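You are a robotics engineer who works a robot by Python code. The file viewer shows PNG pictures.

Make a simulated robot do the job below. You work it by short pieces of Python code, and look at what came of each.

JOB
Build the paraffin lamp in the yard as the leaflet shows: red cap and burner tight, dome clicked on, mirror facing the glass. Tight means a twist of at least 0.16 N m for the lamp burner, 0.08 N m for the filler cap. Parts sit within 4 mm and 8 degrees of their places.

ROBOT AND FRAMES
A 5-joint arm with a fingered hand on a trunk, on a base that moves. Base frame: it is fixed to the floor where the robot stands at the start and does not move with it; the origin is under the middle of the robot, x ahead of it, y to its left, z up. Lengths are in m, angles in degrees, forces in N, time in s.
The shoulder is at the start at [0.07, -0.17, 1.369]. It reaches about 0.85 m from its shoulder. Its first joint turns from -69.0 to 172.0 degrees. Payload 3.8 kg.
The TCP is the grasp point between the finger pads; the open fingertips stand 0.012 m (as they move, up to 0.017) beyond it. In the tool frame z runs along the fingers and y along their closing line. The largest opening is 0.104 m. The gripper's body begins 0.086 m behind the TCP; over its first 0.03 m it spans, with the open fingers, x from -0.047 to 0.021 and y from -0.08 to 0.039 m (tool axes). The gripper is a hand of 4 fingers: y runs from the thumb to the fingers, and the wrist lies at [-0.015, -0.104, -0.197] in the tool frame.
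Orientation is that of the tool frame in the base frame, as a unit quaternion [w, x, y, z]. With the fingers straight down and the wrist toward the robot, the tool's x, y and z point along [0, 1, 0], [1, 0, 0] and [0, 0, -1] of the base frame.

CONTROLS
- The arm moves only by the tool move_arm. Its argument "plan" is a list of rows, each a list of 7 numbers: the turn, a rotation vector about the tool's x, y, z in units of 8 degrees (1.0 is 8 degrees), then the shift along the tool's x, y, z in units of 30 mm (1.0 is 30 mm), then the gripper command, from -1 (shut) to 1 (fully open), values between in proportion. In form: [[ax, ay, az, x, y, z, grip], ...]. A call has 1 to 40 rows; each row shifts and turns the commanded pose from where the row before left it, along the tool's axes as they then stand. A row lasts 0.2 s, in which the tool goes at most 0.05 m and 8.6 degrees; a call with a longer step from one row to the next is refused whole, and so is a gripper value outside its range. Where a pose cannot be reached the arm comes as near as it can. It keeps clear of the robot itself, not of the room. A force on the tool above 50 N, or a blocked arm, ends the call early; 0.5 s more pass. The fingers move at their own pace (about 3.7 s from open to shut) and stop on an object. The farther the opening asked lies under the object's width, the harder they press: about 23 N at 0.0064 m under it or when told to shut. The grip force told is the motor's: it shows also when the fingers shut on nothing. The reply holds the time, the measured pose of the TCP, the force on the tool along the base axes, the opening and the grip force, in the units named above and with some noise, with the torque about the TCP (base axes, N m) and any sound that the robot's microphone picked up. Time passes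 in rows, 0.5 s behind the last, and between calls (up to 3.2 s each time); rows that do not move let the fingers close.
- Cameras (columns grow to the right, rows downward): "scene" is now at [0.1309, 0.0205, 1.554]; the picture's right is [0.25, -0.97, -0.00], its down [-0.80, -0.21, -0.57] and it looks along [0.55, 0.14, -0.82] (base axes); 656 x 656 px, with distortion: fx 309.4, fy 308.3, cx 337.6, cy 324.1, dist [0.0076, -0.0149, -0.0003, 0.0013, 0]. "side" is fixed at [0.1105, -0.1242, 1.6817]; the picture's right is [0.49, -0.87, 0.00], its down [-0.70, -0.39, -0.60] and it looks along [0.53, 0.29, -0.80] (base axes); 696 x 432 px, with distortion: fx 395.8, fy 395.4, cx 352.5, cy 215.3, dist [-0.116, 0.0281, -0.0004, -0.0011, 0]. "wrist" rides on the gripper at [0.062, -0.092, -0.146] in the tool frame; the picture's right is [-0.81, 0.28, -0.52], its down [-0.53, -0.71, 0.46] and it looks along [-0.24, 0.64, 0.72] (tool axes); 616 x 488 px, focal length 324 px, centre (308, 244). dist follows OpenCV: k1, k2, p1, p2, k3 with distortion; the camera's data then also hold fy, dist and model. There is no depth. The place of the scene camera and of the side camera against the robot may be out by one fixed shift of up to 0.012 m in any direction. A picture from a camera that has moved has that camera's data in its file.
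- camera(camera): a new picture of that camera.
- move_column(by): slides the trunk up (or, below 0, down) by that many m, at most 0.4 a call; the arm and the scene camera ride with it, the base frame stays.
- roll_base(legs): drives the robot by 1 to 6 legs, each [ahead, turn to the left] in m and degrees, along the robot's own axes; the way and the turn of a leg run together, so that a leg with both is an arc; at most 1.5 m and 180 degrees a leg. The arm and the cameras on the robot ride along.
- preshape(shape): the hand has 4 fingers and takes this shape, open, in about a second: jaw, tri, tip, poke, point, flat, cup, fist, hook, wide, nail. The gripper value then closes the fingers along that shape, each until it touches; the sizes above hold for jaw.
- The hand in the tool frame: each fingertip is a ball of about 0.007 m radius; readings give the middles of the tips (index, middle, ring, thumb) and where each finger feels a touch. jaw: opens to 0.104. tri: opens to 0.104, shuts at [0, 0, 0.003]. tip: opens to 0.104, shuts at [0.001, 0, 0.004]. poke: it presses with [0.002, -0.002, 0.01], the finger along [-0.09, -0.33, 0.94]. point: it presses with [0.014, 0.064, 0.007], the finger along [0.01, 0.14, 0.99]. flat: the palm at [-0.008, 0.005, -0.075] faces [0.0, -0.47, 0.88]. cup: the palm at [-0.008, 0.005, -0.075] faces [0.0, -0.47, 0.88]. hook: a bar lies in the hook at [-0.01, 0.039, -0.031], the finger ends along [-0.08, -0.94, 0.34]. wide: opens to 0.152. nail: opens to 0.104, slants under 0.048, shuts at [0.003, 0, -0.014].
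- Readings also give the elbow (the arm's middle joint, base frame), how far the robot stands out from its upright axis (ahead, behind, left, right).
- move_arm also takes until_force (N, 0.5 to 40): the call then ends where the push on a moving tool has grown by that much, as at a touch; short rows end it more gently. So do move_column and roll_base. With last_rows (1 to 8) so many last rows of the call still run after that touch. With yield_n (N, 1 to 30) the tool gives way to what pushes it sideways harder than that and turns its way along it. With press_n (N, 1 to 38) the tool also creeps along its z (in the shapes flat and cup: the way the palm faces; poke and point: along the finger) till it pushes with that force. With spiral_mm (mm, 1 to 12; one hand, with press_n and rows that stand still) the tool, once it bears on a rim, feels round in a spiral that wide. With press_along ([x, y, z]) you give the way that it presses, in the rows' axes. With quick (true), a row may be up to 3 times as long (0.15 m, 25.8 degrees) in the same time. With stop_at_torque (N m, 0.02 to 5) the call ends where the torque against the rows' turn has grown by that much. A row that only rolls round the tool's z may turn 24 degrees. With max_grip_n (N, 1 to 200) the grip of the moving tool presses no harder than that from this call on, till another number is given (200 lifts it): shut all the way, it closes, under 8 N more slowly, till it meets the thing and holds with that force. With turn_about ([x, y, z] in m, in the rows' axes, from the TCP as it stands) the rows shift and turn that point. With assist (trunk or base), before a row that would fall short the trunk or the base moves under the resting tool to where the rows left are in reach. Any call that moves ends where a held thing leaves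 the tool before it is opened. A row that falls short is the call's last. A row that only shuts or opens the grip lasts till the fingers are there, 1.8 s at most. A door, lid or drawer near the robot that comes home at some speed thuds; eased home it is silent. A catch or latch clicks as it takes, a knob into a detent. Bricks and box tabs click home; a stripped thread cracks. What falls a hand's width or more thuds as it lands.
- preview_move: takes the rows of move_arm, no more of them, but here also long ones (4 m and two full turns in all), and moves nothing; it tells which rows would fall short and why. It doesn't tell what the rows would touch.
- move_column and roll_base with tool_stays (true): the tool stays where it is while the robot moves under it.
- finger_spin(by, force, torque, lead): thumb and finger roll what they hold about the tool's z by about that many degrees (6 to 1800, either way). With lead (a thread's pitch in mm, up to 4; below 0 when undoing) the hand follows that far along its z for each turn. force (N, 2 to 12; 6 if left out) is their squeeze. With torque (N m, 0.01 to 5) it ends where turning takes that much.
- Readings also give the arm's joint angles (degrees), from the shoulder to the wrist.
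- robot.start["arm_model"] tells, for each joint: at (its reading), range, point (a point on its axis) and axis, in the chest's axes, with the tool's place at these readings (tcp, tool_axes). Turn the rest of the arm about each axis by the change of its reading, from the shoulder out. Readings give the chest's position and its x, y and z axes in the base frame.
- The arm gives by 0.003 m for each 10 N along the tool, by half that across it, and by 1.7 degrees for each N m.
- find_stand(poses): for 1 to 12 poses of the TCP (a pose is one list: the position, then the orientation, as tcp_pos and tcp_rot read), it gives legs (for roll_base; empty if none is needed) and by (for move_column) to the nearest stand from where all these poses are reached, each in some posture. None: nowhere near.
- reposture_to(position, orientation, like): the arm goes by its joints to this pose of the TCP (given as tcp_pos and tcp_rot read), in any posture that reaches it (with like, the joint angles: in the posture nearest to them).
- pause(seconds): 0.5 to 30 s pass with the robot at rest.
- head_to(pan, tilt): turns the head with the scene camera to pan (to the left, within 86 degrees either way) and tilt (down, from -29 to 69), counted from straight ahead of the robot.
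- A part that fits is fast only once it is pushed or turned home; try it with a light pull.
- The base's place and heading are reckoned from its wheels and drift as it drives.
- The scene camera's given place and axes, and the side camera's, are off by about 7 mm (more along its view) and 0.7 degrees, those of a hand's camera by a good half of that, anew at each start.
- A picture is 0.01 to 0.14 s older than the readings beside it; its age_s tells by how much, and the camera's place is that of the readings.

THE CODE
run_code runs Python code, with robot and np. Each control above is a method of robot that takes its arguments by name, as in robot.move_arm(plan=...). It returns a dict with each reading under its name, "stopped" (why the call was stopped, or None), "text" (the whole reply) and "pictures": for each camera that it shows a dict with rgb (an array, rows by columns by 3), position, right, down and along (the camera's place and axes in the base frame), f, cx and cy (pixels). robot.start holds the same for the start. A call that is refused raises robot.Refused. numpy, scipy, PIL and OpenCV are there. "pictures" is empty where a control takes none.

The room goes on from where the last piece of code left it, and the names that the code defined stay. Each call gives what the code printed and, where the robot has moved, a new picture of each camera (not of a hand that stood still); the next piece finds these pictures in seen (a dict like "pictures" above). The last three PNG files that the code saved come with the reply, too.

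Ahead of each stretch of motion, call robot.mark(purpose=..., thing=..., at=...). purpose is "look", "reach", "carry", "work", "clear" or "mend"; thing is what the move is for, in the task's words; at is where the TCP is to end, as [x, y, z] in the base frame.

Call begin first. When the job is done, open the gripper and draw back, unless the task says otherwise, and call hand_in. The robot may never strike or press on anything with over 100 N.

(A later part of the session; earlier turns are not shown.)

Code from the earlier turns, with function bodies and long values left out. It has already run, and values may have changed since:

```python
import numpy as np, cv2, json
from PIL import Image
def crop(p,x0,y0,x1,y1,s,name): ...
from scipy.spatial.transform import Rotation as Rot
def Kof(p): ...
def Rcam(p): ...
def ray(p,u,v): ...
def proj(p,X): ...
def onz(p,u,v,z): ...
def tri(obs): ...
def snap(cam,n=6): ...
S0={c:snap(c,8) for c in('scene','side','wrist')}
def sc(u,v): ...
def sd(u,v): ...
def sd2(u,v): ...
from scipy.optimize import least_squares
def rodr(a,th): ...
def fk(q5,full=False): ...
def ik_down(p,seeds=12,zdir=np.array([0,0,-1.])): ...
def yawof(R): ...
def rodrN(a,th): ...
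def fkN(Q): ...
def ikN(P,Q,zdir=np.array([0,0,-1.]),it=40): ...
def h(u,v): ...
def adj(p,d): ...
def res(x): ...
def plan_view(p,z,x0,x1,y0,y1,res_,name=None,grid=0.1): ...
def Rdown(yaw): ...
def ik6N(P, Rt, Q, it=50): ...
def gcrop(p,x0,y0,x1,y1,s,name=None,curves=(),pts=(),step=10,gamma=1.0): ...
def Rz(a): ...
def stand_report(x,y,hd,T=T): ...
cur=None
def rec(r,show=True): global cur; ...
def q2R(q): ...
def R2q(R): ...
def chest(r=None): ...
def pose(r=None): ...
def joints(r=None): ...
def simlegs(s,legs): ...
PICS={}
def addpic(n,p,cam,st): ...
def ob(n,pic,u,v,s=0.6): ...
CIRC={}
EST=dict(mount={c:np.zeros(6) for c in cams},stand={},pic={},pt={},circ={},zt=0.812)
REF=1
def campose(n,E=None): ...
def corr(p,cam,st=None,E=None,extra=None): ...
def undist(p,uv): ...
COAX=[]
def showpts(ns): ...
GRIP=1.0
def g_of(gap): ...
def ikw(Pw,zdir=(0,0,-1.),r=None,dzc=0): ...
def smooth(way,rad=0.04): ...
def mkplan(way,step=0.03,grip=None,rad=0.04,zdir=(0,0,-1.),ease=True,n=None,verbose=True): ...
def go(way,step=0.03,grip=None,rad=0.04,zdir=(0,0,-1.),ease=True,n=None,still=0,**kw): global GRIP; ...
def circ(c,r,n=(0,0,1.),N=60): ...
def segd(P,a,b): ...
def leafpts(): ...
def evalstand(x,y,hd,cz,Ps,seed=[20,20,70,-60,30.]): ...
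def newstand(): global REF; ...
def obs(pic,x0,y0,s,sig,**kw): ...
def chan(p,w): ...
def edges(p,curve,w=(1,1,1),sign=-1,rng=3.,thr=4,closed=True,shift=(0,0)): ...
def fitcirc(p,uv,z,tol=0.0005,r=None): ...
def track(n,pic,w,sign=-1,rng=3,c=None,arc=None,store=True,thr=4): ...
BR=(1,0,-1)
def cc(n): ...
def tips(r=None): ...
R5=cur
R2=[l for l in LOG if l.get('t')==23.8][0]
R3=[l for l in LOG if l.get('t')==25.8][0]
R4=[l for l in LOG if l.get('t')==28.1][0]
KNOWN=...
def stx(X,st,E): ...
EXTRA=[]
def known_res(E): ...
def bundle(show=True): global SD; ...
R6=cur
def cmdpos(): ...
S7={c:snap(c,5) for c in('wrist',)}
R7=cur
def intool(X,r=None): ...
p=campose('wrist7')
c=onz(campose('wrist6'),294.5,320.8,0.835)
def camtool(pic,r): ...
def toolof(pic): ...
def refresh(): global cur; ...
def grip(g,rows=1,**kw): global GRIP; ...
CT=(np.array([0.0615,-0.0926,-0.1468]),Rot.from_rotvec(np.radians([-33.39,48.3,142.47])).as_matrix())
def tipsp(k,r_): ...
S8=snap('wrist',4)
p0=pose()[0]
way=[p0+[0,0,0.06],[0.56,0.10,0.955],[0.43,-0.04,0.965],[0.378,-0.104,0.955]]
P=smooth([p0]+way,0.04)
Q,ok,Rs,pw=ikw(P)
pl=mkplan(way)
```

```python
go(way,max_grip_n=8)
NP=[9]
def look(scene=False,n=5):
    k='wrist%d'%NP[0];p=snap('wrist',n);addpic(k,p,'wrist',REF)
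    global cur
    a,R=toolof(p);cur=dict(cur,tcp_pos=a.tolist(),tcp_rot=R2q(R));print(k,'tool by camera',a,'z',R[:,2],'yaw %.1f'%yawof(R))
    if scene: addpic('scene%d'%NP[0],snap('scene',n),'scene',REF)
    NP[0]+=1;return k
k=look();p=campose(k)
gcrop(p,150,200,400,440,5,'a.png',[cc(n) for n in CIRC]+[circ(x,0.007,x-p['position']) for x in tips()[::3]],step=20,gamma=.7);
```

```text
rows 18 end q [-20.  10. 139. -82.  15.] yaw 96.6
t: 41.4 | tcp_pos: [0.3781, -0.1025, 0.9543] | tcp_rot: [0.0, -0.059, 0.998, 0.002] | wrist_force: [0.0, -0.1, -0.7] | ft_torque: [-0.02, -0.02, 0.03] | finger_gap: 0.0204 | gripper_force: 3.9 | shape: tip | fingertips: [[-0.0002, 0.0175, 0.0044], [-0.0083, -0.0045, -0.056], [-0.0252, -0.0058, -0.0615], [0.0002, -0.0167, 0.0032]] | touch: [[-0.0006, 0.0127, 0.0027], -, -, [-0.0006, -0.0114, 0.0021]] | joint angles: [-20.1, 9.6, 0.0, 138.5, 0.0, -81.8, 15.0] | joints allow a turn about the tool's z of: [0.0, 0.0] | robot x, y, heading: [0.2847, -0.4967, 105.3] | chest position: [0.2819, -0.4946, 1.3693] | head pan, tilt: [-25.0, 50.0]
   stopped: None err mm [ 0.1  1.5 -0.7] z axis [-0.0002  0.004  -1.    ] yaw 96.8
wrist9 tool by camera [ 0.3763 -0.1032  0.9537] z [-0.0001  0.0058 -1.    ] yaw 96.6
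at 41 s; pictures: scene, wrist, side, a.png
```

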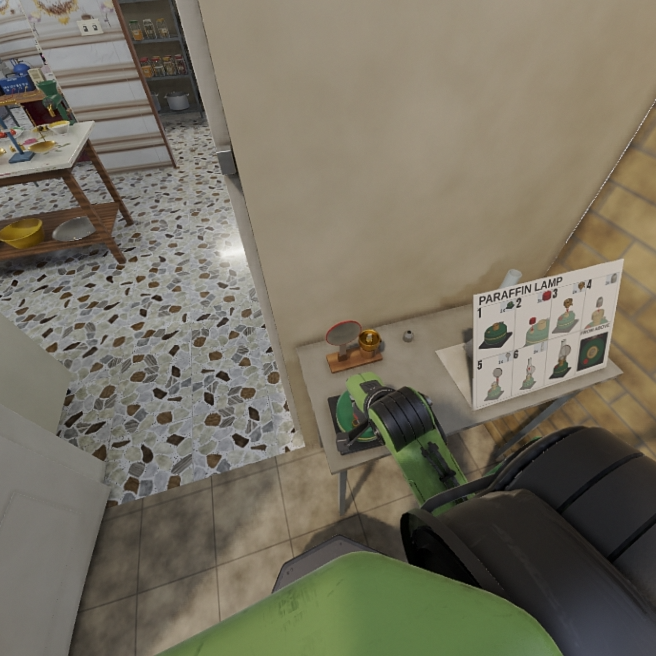

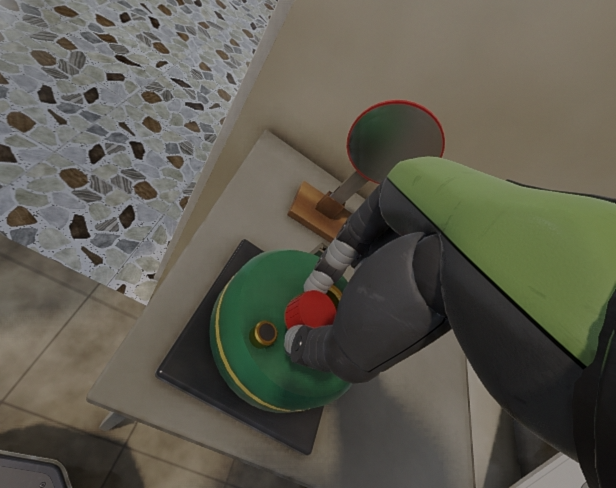

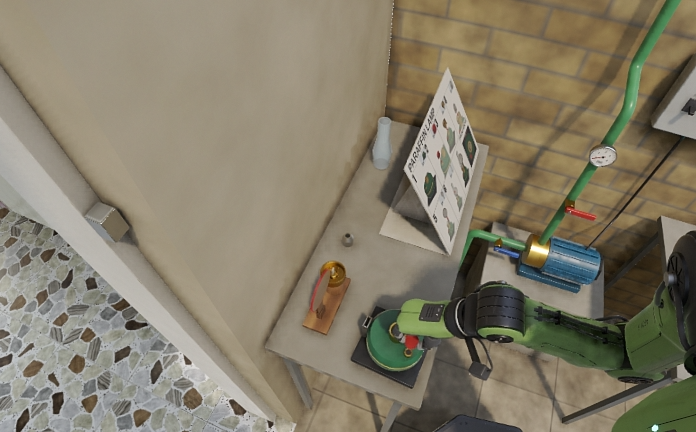

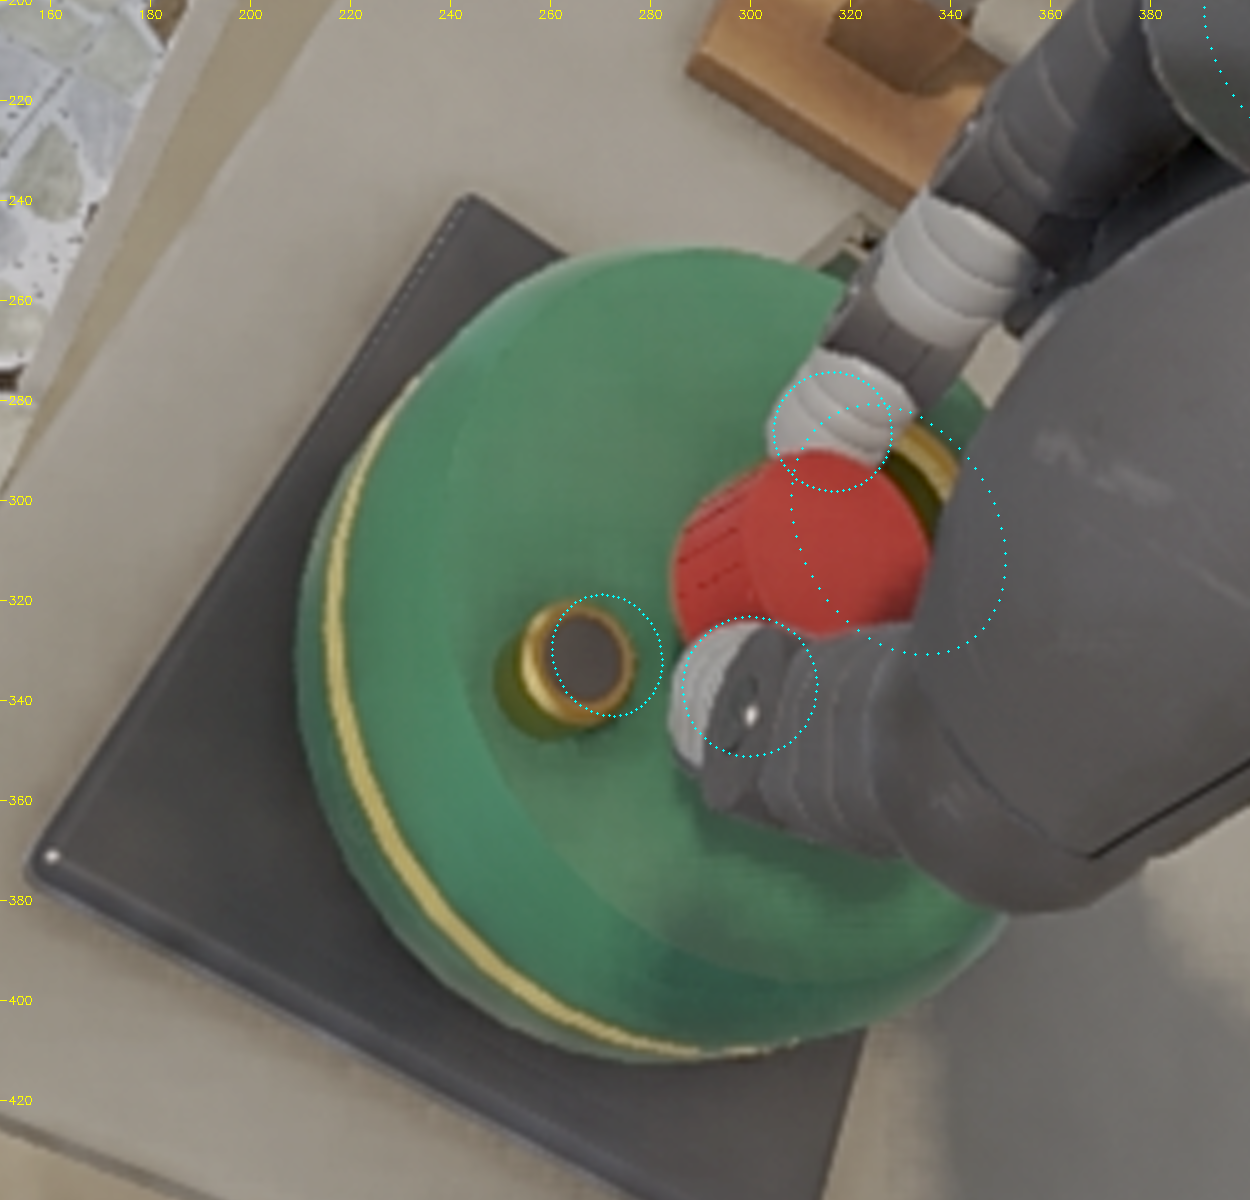

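```python
obs(k,0,0,1,1,plateNL=(243.8,238.3),plateNR=(156.5,372.8),woodNR=(288,212.5));obs(k,0,0,1,1.5,tabNL=(267,128),tabNR=(87,398),woodNL=(303,182))
track('fillO',k,(1,-1,0),c=[*onz(p,265.5,332.6,0.906),0.0078],arc=(-70,100),rng=2)
for kk,uv in(('wrist9',(266.5,331.8)),('wrist2',(94,471)),('wrist1',(28,437))): track('fillI',kk,BR,sign=1,c=[*onz(campose(kk),*uv,0.906),0.0058],rng=2)
COAX.append(('fillO','fillI',[0,1]))
bundle();showpts('fill neck slot')
def toolcam(k):
    p0=PICS[k][0];a,R=toolof(p0);q=corr(p0,'wrist',REF);F=np.diag([-1,1,-1.])   # tool frame, z up, x flipped
    q=dict(q);q['position']=F@R.T@(q['position']-a)
    for n in('right','down','along'): q[n]=F@R.T@q[n]
    return q
tc=toolcam(k)
cT=track('capT',tc,(1,-1,0),c=[*onz(tc,317.5,312,0.001),0.0122],arc=(-30,130),store=False)
cB=track('capB',tc,(1,-1,0),c=[cT[0],cT[1],-0.0141,cT[3]],arc=(140,230),store=False)
gcrop(tc,270,270,350,350,10,'a.png',[circ(cT[:3],cT[3]),circ([*cT[:2],-0.0141],cT[3])])
gcrop(campose(k),235,305,295,365,10,'b.png',[cc('fillO'),cc('fillI'),cc('fillO')-[0,0,.009]]);
```

```text
fillO wrist9 [ 0.3719 -0.1066  0.906   0.0079] 33
  fillI wrist9 [ 0.372  -0.1063  0.906   0.0055] 72
  fillI wrist2 [ 0.3741 -0.1057  0.906   0.0055] 72
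  fillI wrist1 [ 0.3739 -0.1051  0.906   0.0055] 72
cost 59.9 zt 0.8200 (0.5) stand {0: array([-0.0149,  0.0013,  0.9563]), 1: array([ 0.0004,  0.0009, -0.0807])} 
mount {'scene': array([ 0.0111,  0.0052,  0.0027, -0.0688, -0.4231, -0.1869]), 'side': array([ 0.0072, -0.0035, -0.0013,  0.0621,  0.2885,  0.2717]), 'wrist': array([-0.0013, -0.0009,  0.003 ,  0.1081, -0.1826, -0.0409])} 
bad [('scene0', 'plateNR', [0.1, 1.5])]
 circ neckO [ 0.3986 -0.0707  0.9247  0.018 ] [1.  0.9 2.8 0.2]
 circ fillO [ 0.3736 -0.1064  0.9065  0.0079] [0.8 0.8 1.5 0.1]
 circ burnO [0.4566 0.1198 0.9013 0.0294] [1.  1.3 2.3 0.4]
 circ domeT [0.5867 0.1573 0.8541 0.0095] [1.  0.7 1.7 0.1]
 circ fillI [ 0.3736 -0.1063  0.9071  0.0055] [0.8 0.8 1.5 0.1]
  fill [ 0.3733 -0.1062  0.9072] [0.9 0.9 2.3]
  neck [ 0.3982 -0.0711  0.9239] [1.  0.9 2.4]
  slot [ 0.3937 -0.0039  0.8951] [1.2 1.3 3.1]
  capT  [0.0048 0.0004 0.001  0.0121] 22
  capB  [ 0.0063  0.0004 -0.0141  0.0145] 18
at 41 s; pictures: a.png, b.png
```

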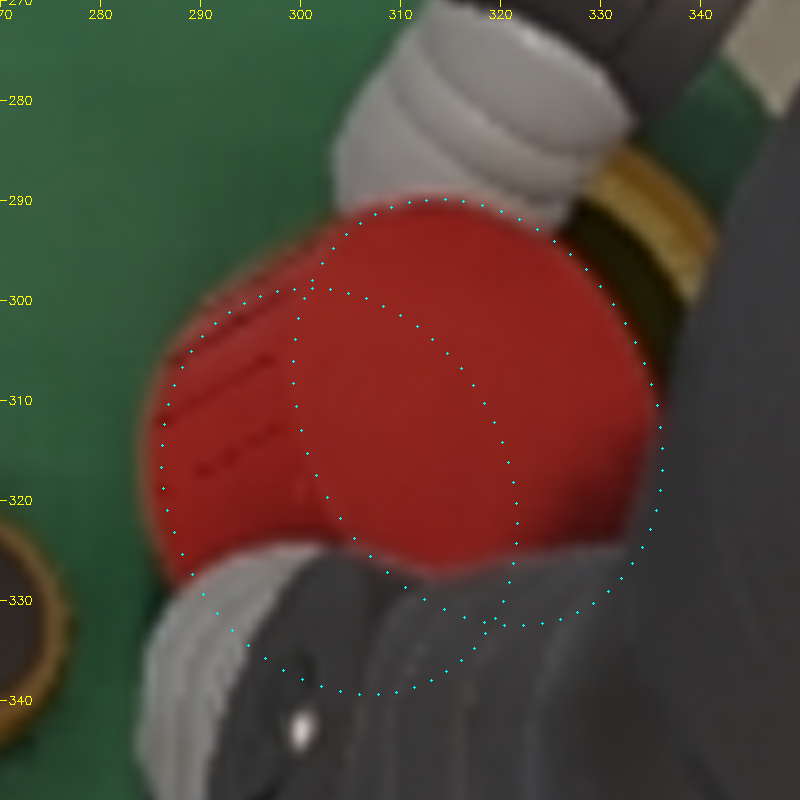

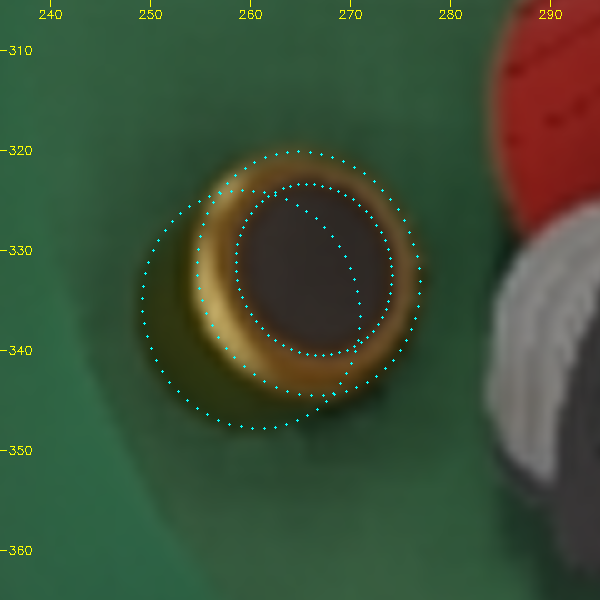

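```python
def circres(p,c,uv):
    R=Rcam(p);o=p['position'];u2=undist(p,uv);d=u2@R[:2]+R[2];X=o+d*((c[2]-o[2])/d[:,2:])
    v=X[:,:2]-c[:2];v/=np.hypot(v[:,:1],v[:,1:]);Yc=(c[:3]-o)@R.T+(v*c[3])@R.T[:2];y=Yc[:,:2]/Yc[:,2:]
    Tc=Yc+1e-4*(v[:,::-1]*[-1,1])@R.T[:2];t=Tc[:,:2]/Tc[:,2:]-y;t/=np.hypot(t[:,:1],t[:,1:])
    return ((y-u2)[:,0]*t[:,1]-(y-u2)[:,1]*t[:,0])*p['f']
def arcedges(p,c,a0,a1,w,sign=-1,rng=3,thr=2):
    t=np.radians(np.arange(0,360,4.));c=np.array(c,float);uv=edges(p,c[:3]+c[3]*np.c_[np.cos(t),np.sin(t),0*t],w,sign,rng,thr)
    a=np.array([np.degrees(np.arctan2(*(onz(p,u,v,c[2])-c[:3])[1::-1])) for u,v in uv]);return uv[((a-a0)%360)<(a1-a0)]
zb=EST['zt']-p0[2];print('bottom',zb)
addpic('wrist8',S8,'wrist',2);track('domeT','wrist8',(1,1,1),thr=1.5,rng=4)
for kk in('wrist8','wrist9'):
    tc=toolcam(kk)
    eT=arcedges(tc,[.004,0,.0018,.0124],-5,135,(1,-1,0));eB=arcedges(tc,[.0035,0,zb,.0124],150,225,(1,-1,0))
    s=least_squares(lambda x:np.r_[circres(tc,np.array([x[0],x[1],zb+x[2],x[3]]),eT),circres(tc,np.array([x[0],x[1],zb,x[3]]),eB),(x[3]-0.0123)/0.0002],[.004,0,.016,.0123],x_scale=1e-3,loss='soft_l1');print(kk,s.x,np.std(s.fun))
capoff=np.array([-s.x[0],s.x[1],0])
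def over(X,off,z):
    t=np.array([X[0],X[1],z])
    for i in range(3):
        R=ikw(t)[2][0];t=np.array([X[0],X[1],z])-R@off*[1,1,0]
    return t
F=EST['circ']['fillI'];tg=over(F,capoff,0.926);print(tg)
go([tg+[0.001,0,0.008],tg],step=0.01)
k=look();p=campose(k)
gcrop(p,250,270,350,370,10,'a.png',[cc('fillO'),cc('fillI'),cc('fillO')-[0,0,.009]],gamma=.7)
gcrop(snap('side',5),375,310,445,380,12,'b.png');
```

```text
bottom -0.014540987705535025
  domeT wrist8 [0.5867 0.1576 0.8541 0.0095] 72
wrist8 [ 0.0037 -0.      0.0157  0.0123] 0.41554464765914195
wrist9 [ 0.0041 -0.      0.0158  0.0122] 0.5458604861939167
[ 0.3695 -0.107   0.926 ]
rows 5 end q [-22.   7. 134. -76.  12.] yaw 98.9
t: 42.6 | tcp_pos: [0.3705, -0.1055, 0.9251] | tcp_rot: [0.0, -0.075, 0.997, -0.003] | wrist_force: [-0.1, 0.6, -0.4] | ft_torque: [0.01, 0.0, -0.01] | finger_gap: 0.0204 | gripper_force: 3.2 | shape: tip | fingertips: [[-0.0002, 0.0175, 0.0044], [-0.0083, -0.0045, -0.056], [-0.0252, -0.0058, -0.0615], [0.0002, -0.0167, 0.0032]] | touch: [[-0.001, 0.013, 0.0027], -, -, [-0.0007, -0.011, 0.0018]] | joint angles: [-21.8, 7.4, 0.0, 133.9, 0.0, -75.8, 11.8] | joints allow a turn about the tool's z of: [0.0, 0.0] | robot x, y, heading: [0.2847, -0.4967, 105.3] | chest position: [0.2819, -0.4944, 1.3692] | head pan, tilt: [-25.0, 50.0]
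   stopped: None err mm [ 1.   1.5 -0.9] z axis [ 0.0005 -0.006  -1.    ] yaw 98.6
wrist10 tool by camera [ 0.37   -0.1068  0.9236] z [-0.     -0.0054 -1.    ] yaw 98.6
at 43 s; pictures: scene, wrist, side, a.png, b.png
```

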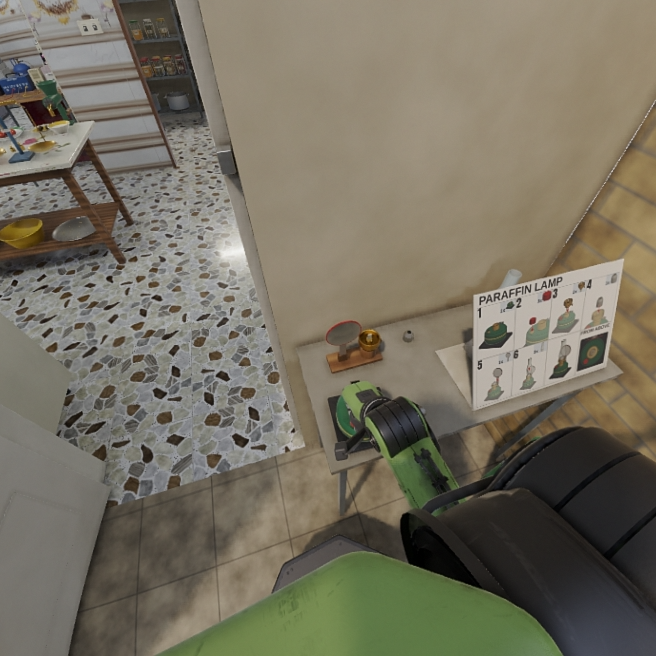

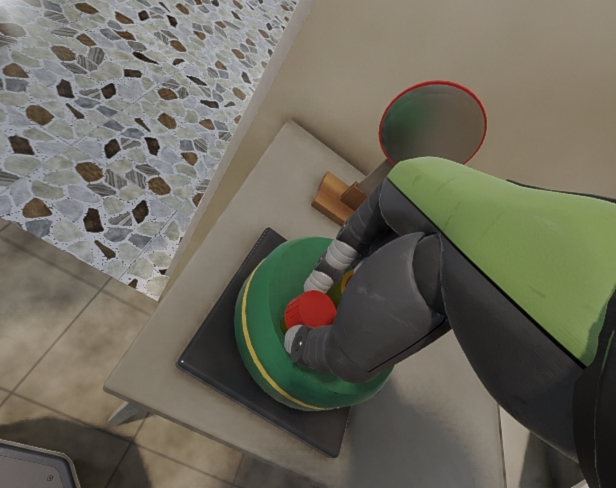

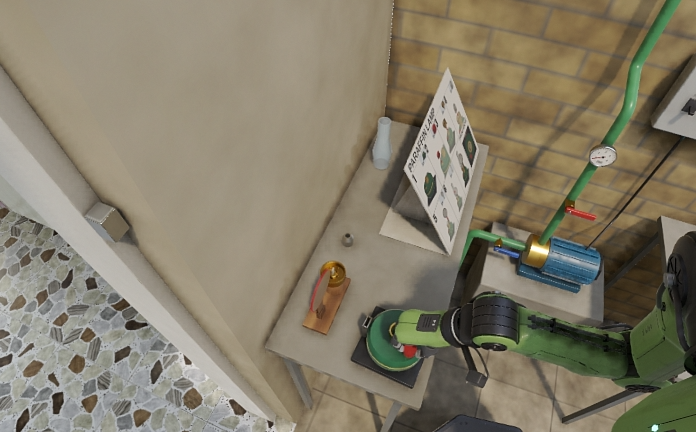

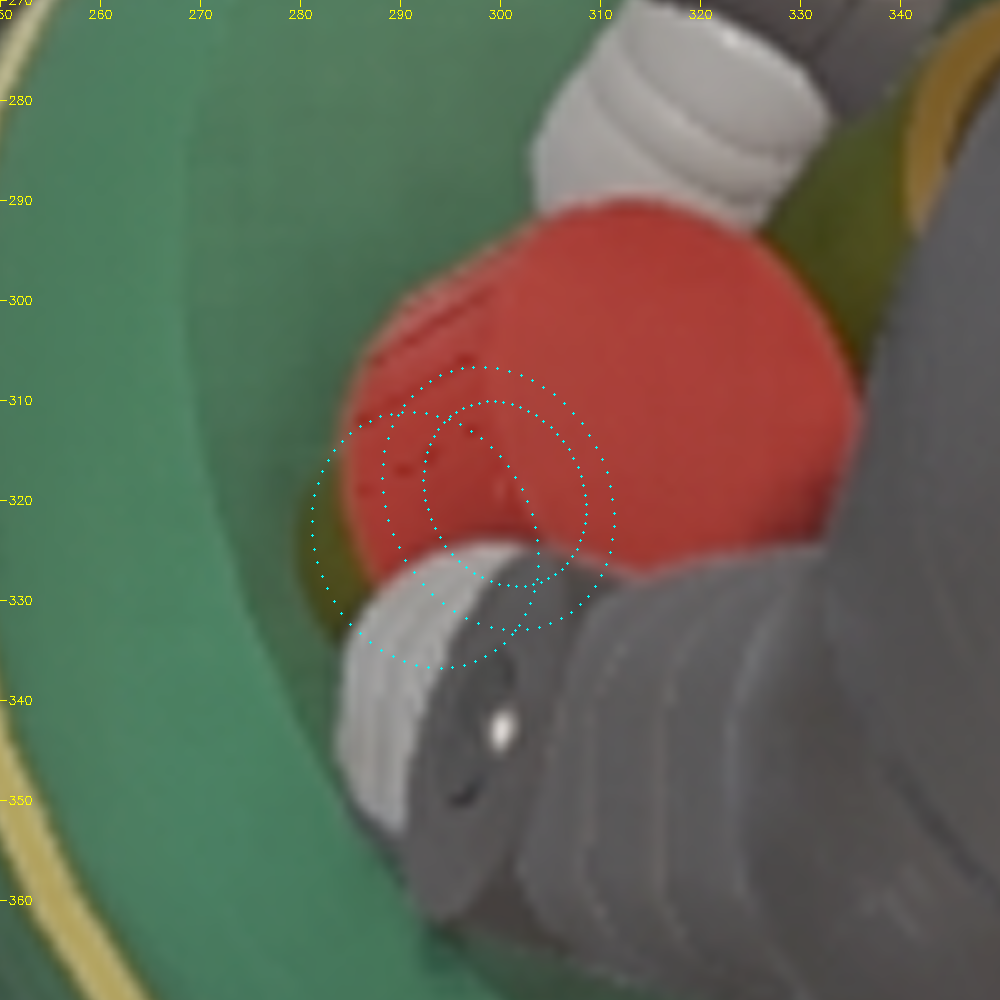

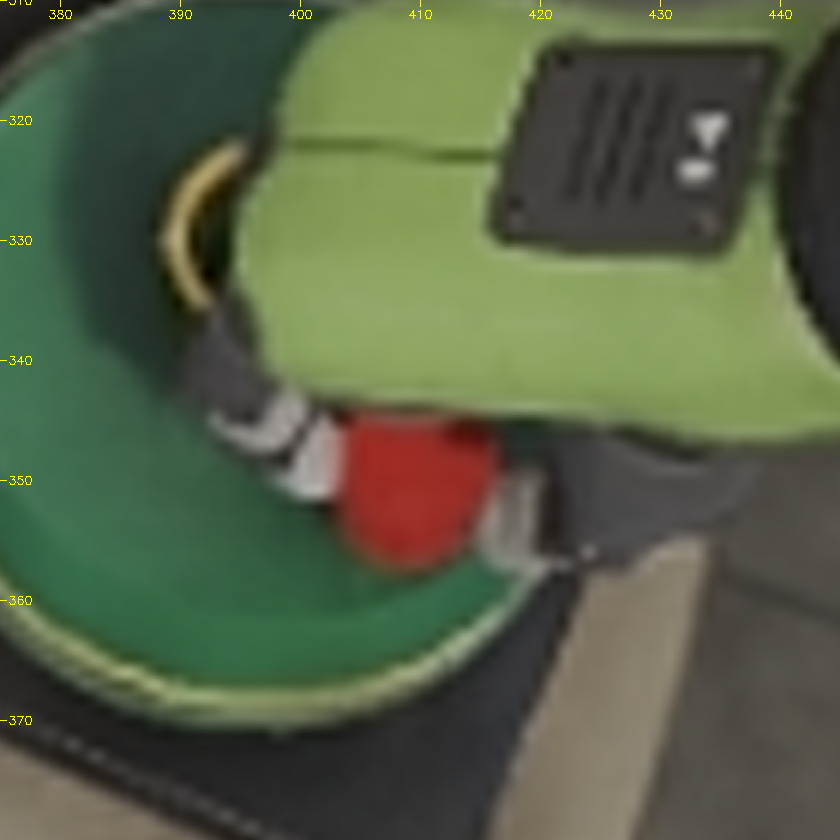

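```python
go([[0.3693,-0.1068,0.920],[0.3693,-0.1068,0.910]],step=0.0012,ease=False,until_force=2,still=2,last_rows=2)
k=look();p=campose(k)
gcrop(p,250,270,350,370,8,'a.png',[cc('fillO'),cc('fillO')-[0,0,.009]],gamma=.7);
```

```text
rows 12 end q [-23.   7. 132. -72.  11.] yaw 99.4
t: 45.8 | tcp_pos: [0.3689, -0.1079, 0.9176] | tcp_rot: [0.001, -0.084, 0.996, 0.004] | wrist_force: [-0.3, 0.0, 0.6] | mean force: [0.09, 0.31, 0.34] | ft_torque: [0.05, 0.0, 0.0] | finger_gap: 0.0209 | gripper_force: 3.7 | shape: tip | fingertips: [[-0.0002, 0.0175, 0.0044], [-0.0078, -0.0037, -0.0551], [-0.0247, -0.0048, -0.0627], [0.0002, -0.0167, 0.0032]] | touch: [[-0.0007, 0.0132, 0.0042], -, -, [-0.0005, -0.0112, 0.0022]] | joint angles: [-22.8, 7.1, 0.0, 132.5, 0.0, -72.6, 10.7] | joints allow a turn about the tool's z of: [0.0, 0.0] | a touch in row 11; it went on from row 13 | robot x, y, heading: [0.2847, -0.4967, 105.3] | chest position: [0.2817, -0.4944, 1.3693] | head pan, tilt: [-25.0, 50.0]
   stopped: None err mm [-0.4 -1.1  7.6] z axis [ 0.0013  0.0081 -1.    ] yaw 99.6
wrist11 tool by camera [ 0.3699 -0.1061  0.9167] z [ 0.0011  0.0091 -1.    ] yaw 99.6
at 46 s; pictures: scene, wrist, side, a.png
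```

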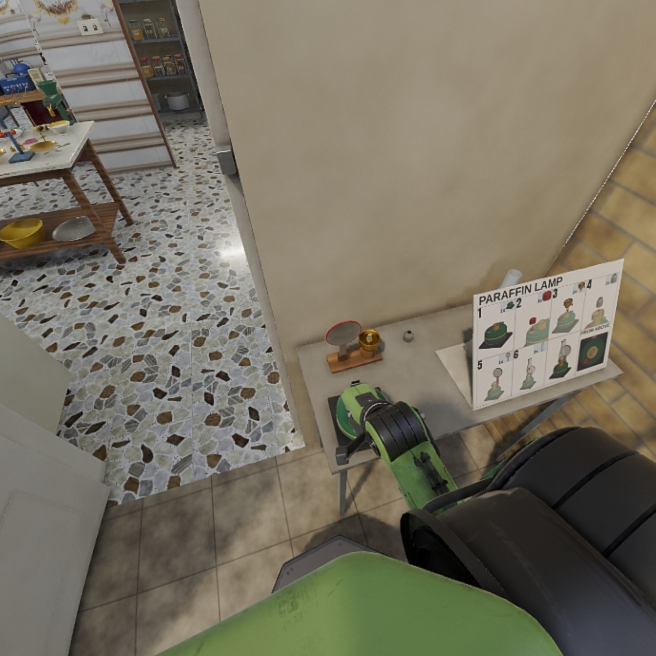

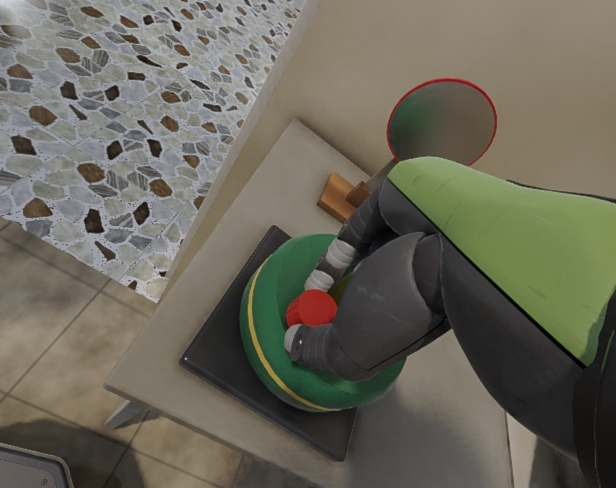

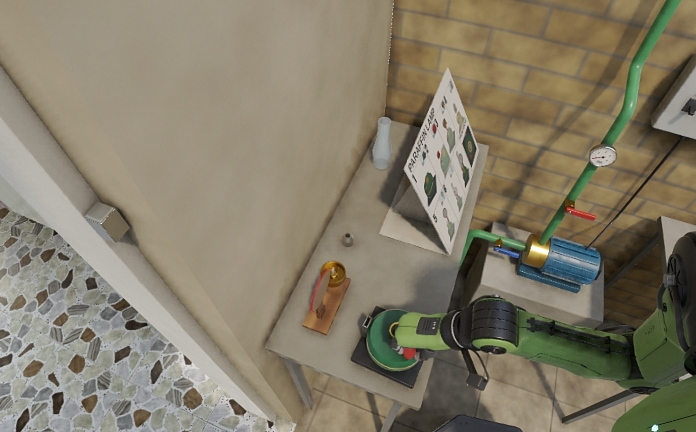

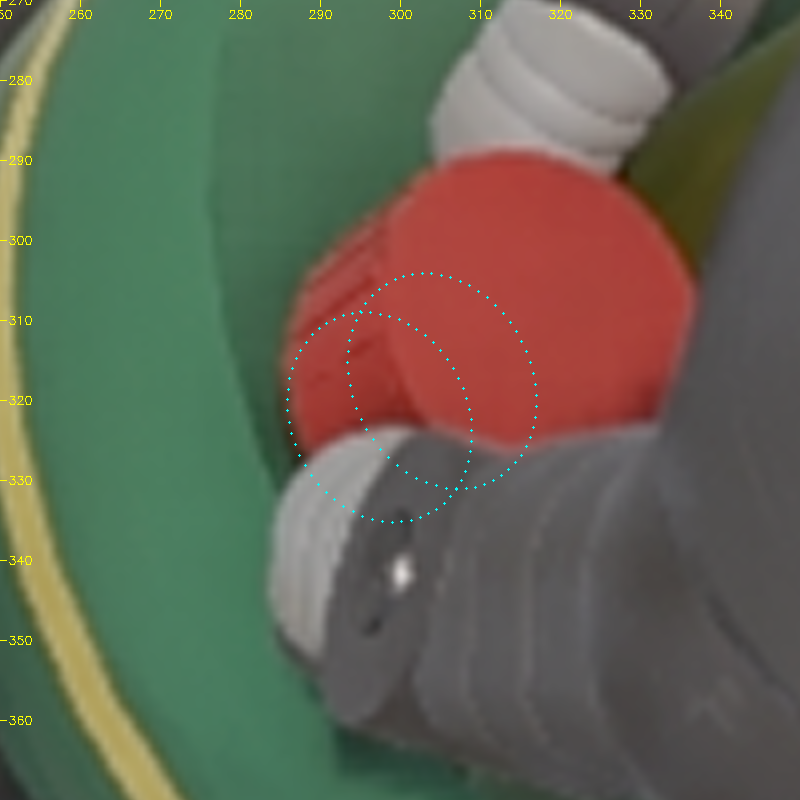

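```python
robot.mark(purpose='work',thing='red cap',at=[0.3695,-0.107,0.913])
r=rec(robot.finger_spin(by=270,force=7,torque=0.11,lead=2.0));print(r['stopped'])
k=look();p=campose(k)
gcrop(p,250,260,360,370,8,'a.png',[circ([F[0],F[1],0.9022],.0122),circ([F[0],F[1],0.9022+.0158],.0122)],gamma=.7)
gcrop(snap('side',5),375,310,445,380,10,'b.png');
```

```text
t: 60.5 | tcp_pos: [0.3699, -0.1075, 0.9155] | tcp_rot: [0.001, -0.084, 0.996, 0.004] | wrist_force: [0.2, 0.0, 0.6] | ft_torque: [0.04, -0.01, 0.01] | finger_gap: 0.0242 | gripper_force: 0.0 | shape: tip | fingertips: [[0.0082, 0.0204, 0.0034], [-0.0079, -0.0044, -0.0481], [-0.0255, -0.0066, -0.055], [-0.0067, -0.0195, 0.002]] | joint angles: [-22.8, 7.1, 0.0, 132.2, 0.0, -72.3, 10.6] | robot x, y, heading: [0.2846, -0.4967, 105.3] | chest position: [0.2819, -0.4945, 1.3693] | head pan, tilt: [-25.0, 50.0] | fingers rolled: 271.0 | strokes: 7
None
wrist12 tool by camera [ 0.3693 -0.1094  0.9148] z [-0.0006  0.0055 -1.    ] yaw 99.6
at 61 s; pictures: scene, wrist, side, a.png, b.png
```

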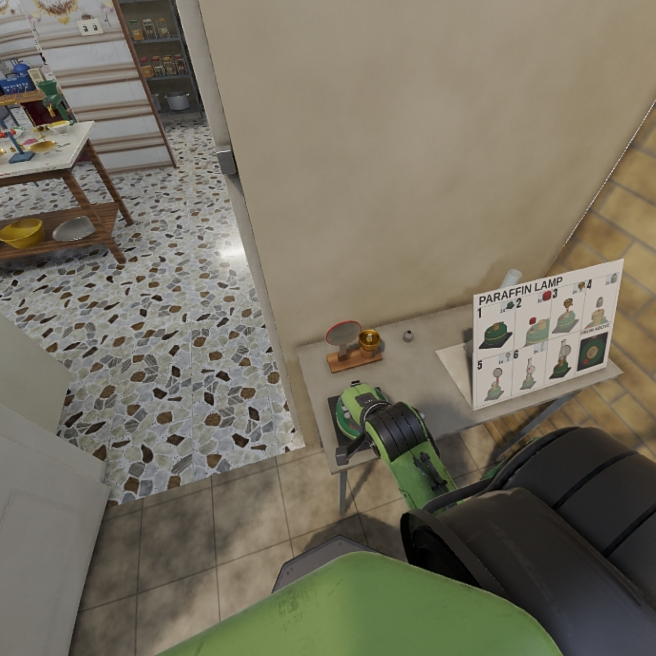

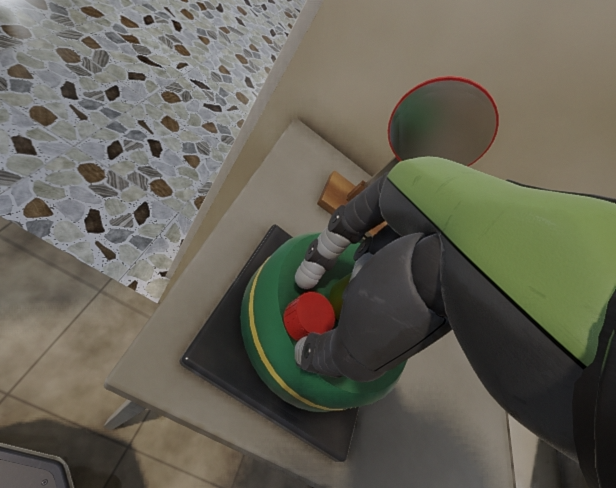

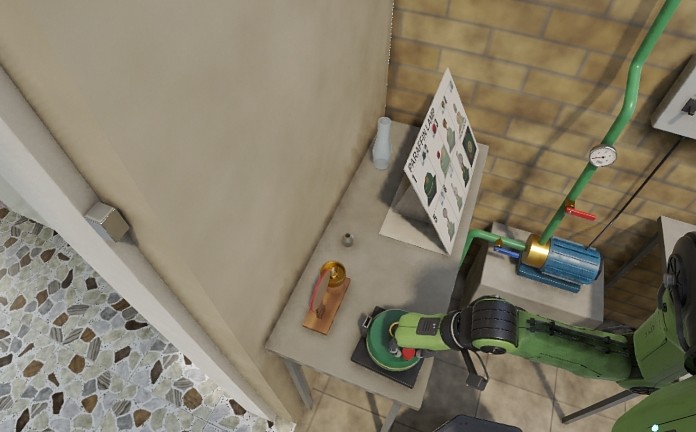

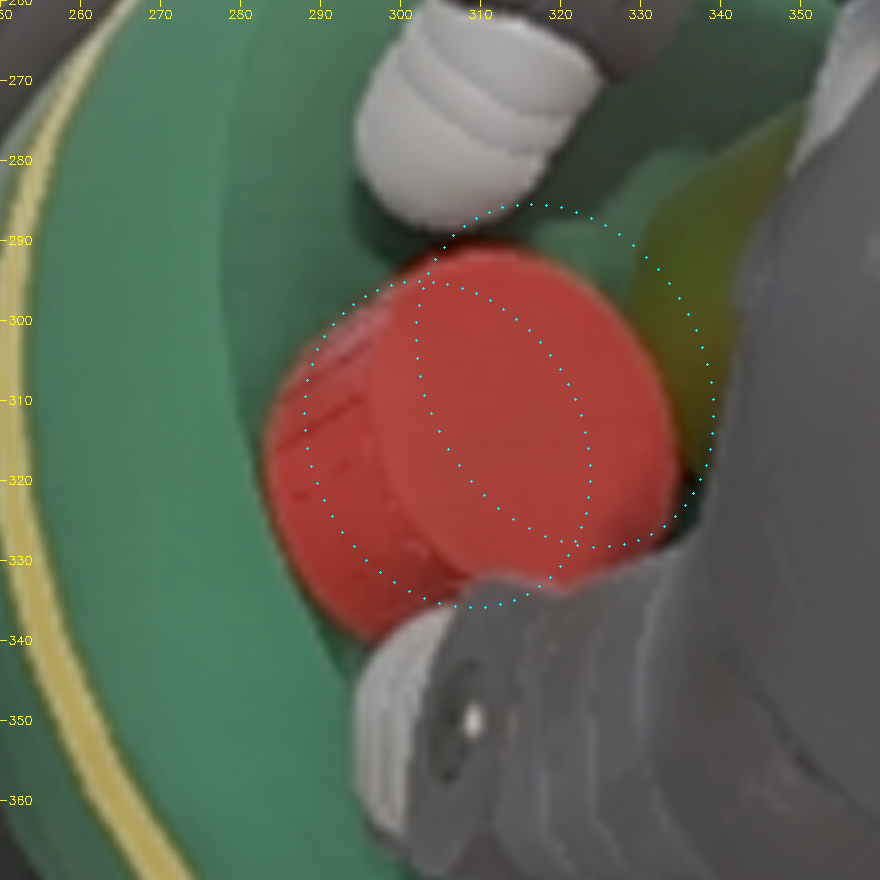

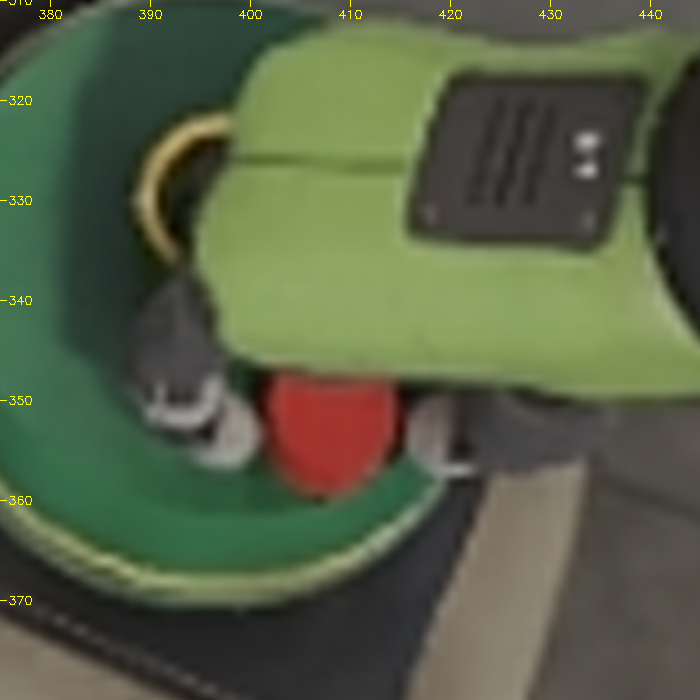

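```python
r=rec(robot.finger_spin(by=540,force=8,torque=0.11,lead=2.0));print(r['stopped'])
k=look();p=campose(k)
gcrop(p,250,260,360,370,8,'a.png',[circ([F[0],F[1],0.9022],.0122),circ([F[0],F[1],0.9022+.0158],.0122)],gamma=.7);
```

```text
t: 89.1 | tcp_pos: [0.3695, -0.1066, 0.913] | tcp_rot: [0.0, -0.083, 0.997, 0.001] | wrist_force: [0.3, -1.2, 0.2] | mean force: [-1.7, 0.23, -0.07] | ft_torque: [-0.02, -0.02, -0.02] | finger_gap: 0.0242 | gripper_force: 0.1 | shape: tip | fingertips: [[0.0082, 0.0204, 0.0034], [-0.0083, -0.0022, -0.0508], [-0.0246, -0.006, -0.0591], [-0.0076, -0.019, 0.0035]] | joint angles: [-22.8, 7.0, 0.0, 131.7, 0.0, -72.0, 10.6] | robot x, y, heading: [0.2846, -0.4966, 105.3] | chest position: [0.2816, -0.4944, 1.3693] | head pan, tilt: [-25.0, 50.0] | fingers rolled: 543.0 | strokes: 13
None
wrist13 tool by camera [ 0.3695 -0.1073  0.9126] z [ 0.002   0.0017 -1.    ] yaw 99.6
at 89 s; pictures: scene, wrist, side, a.png
```

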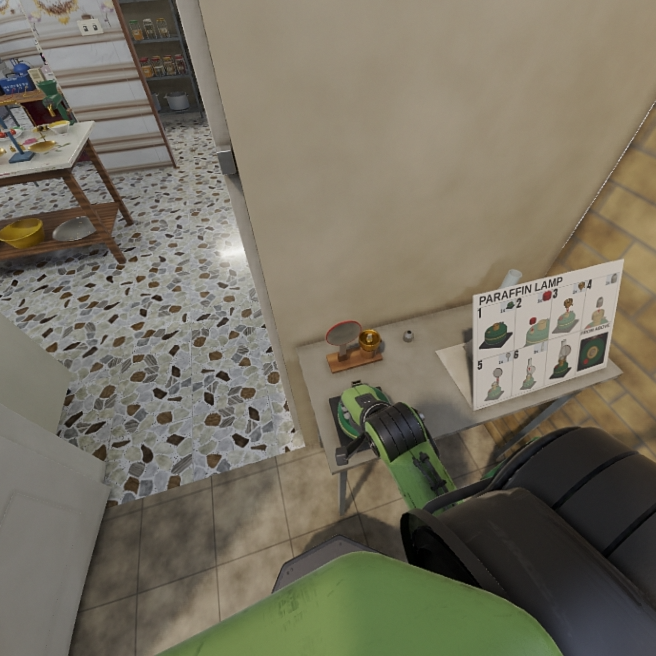

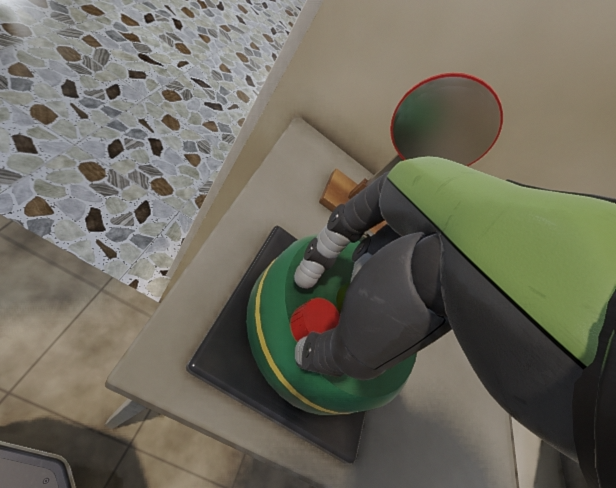

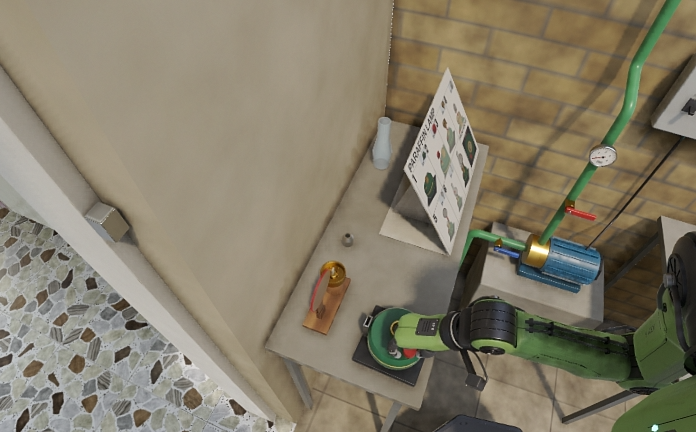

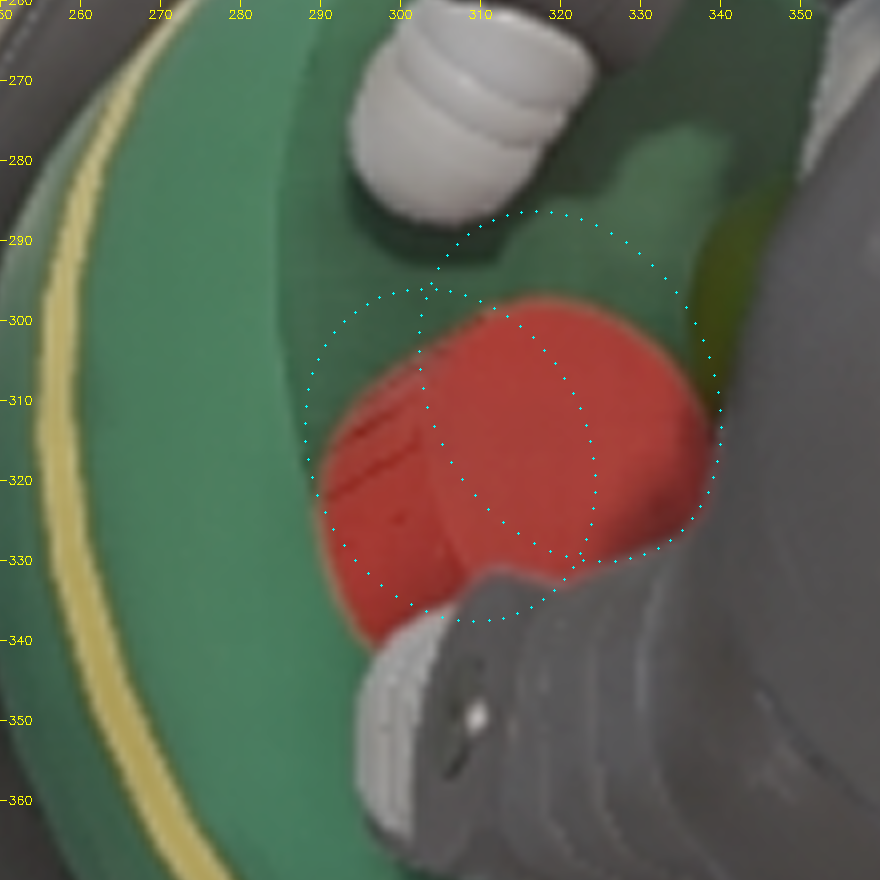

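```python
ims=[gcrop(campose(kk),170,210,430,475,2.7,None,step=20,gamma=.8) for kk in('wrist10','wrist11','wrist12','wrist13')]
Image.fromarray(np.vstack([np.hstack(ims[:2]),np.hstack(ims[2:])])).save('a.png')
Sd=snap('side',8)
Image.fromarray(np.hstack([gcrop(S0['side'],345,300,440,392,7),gcrop(Sd,345,300,440,392,7)])).save('b.png')
```

```text
at 89 s; pictures: a.png, b.png
```

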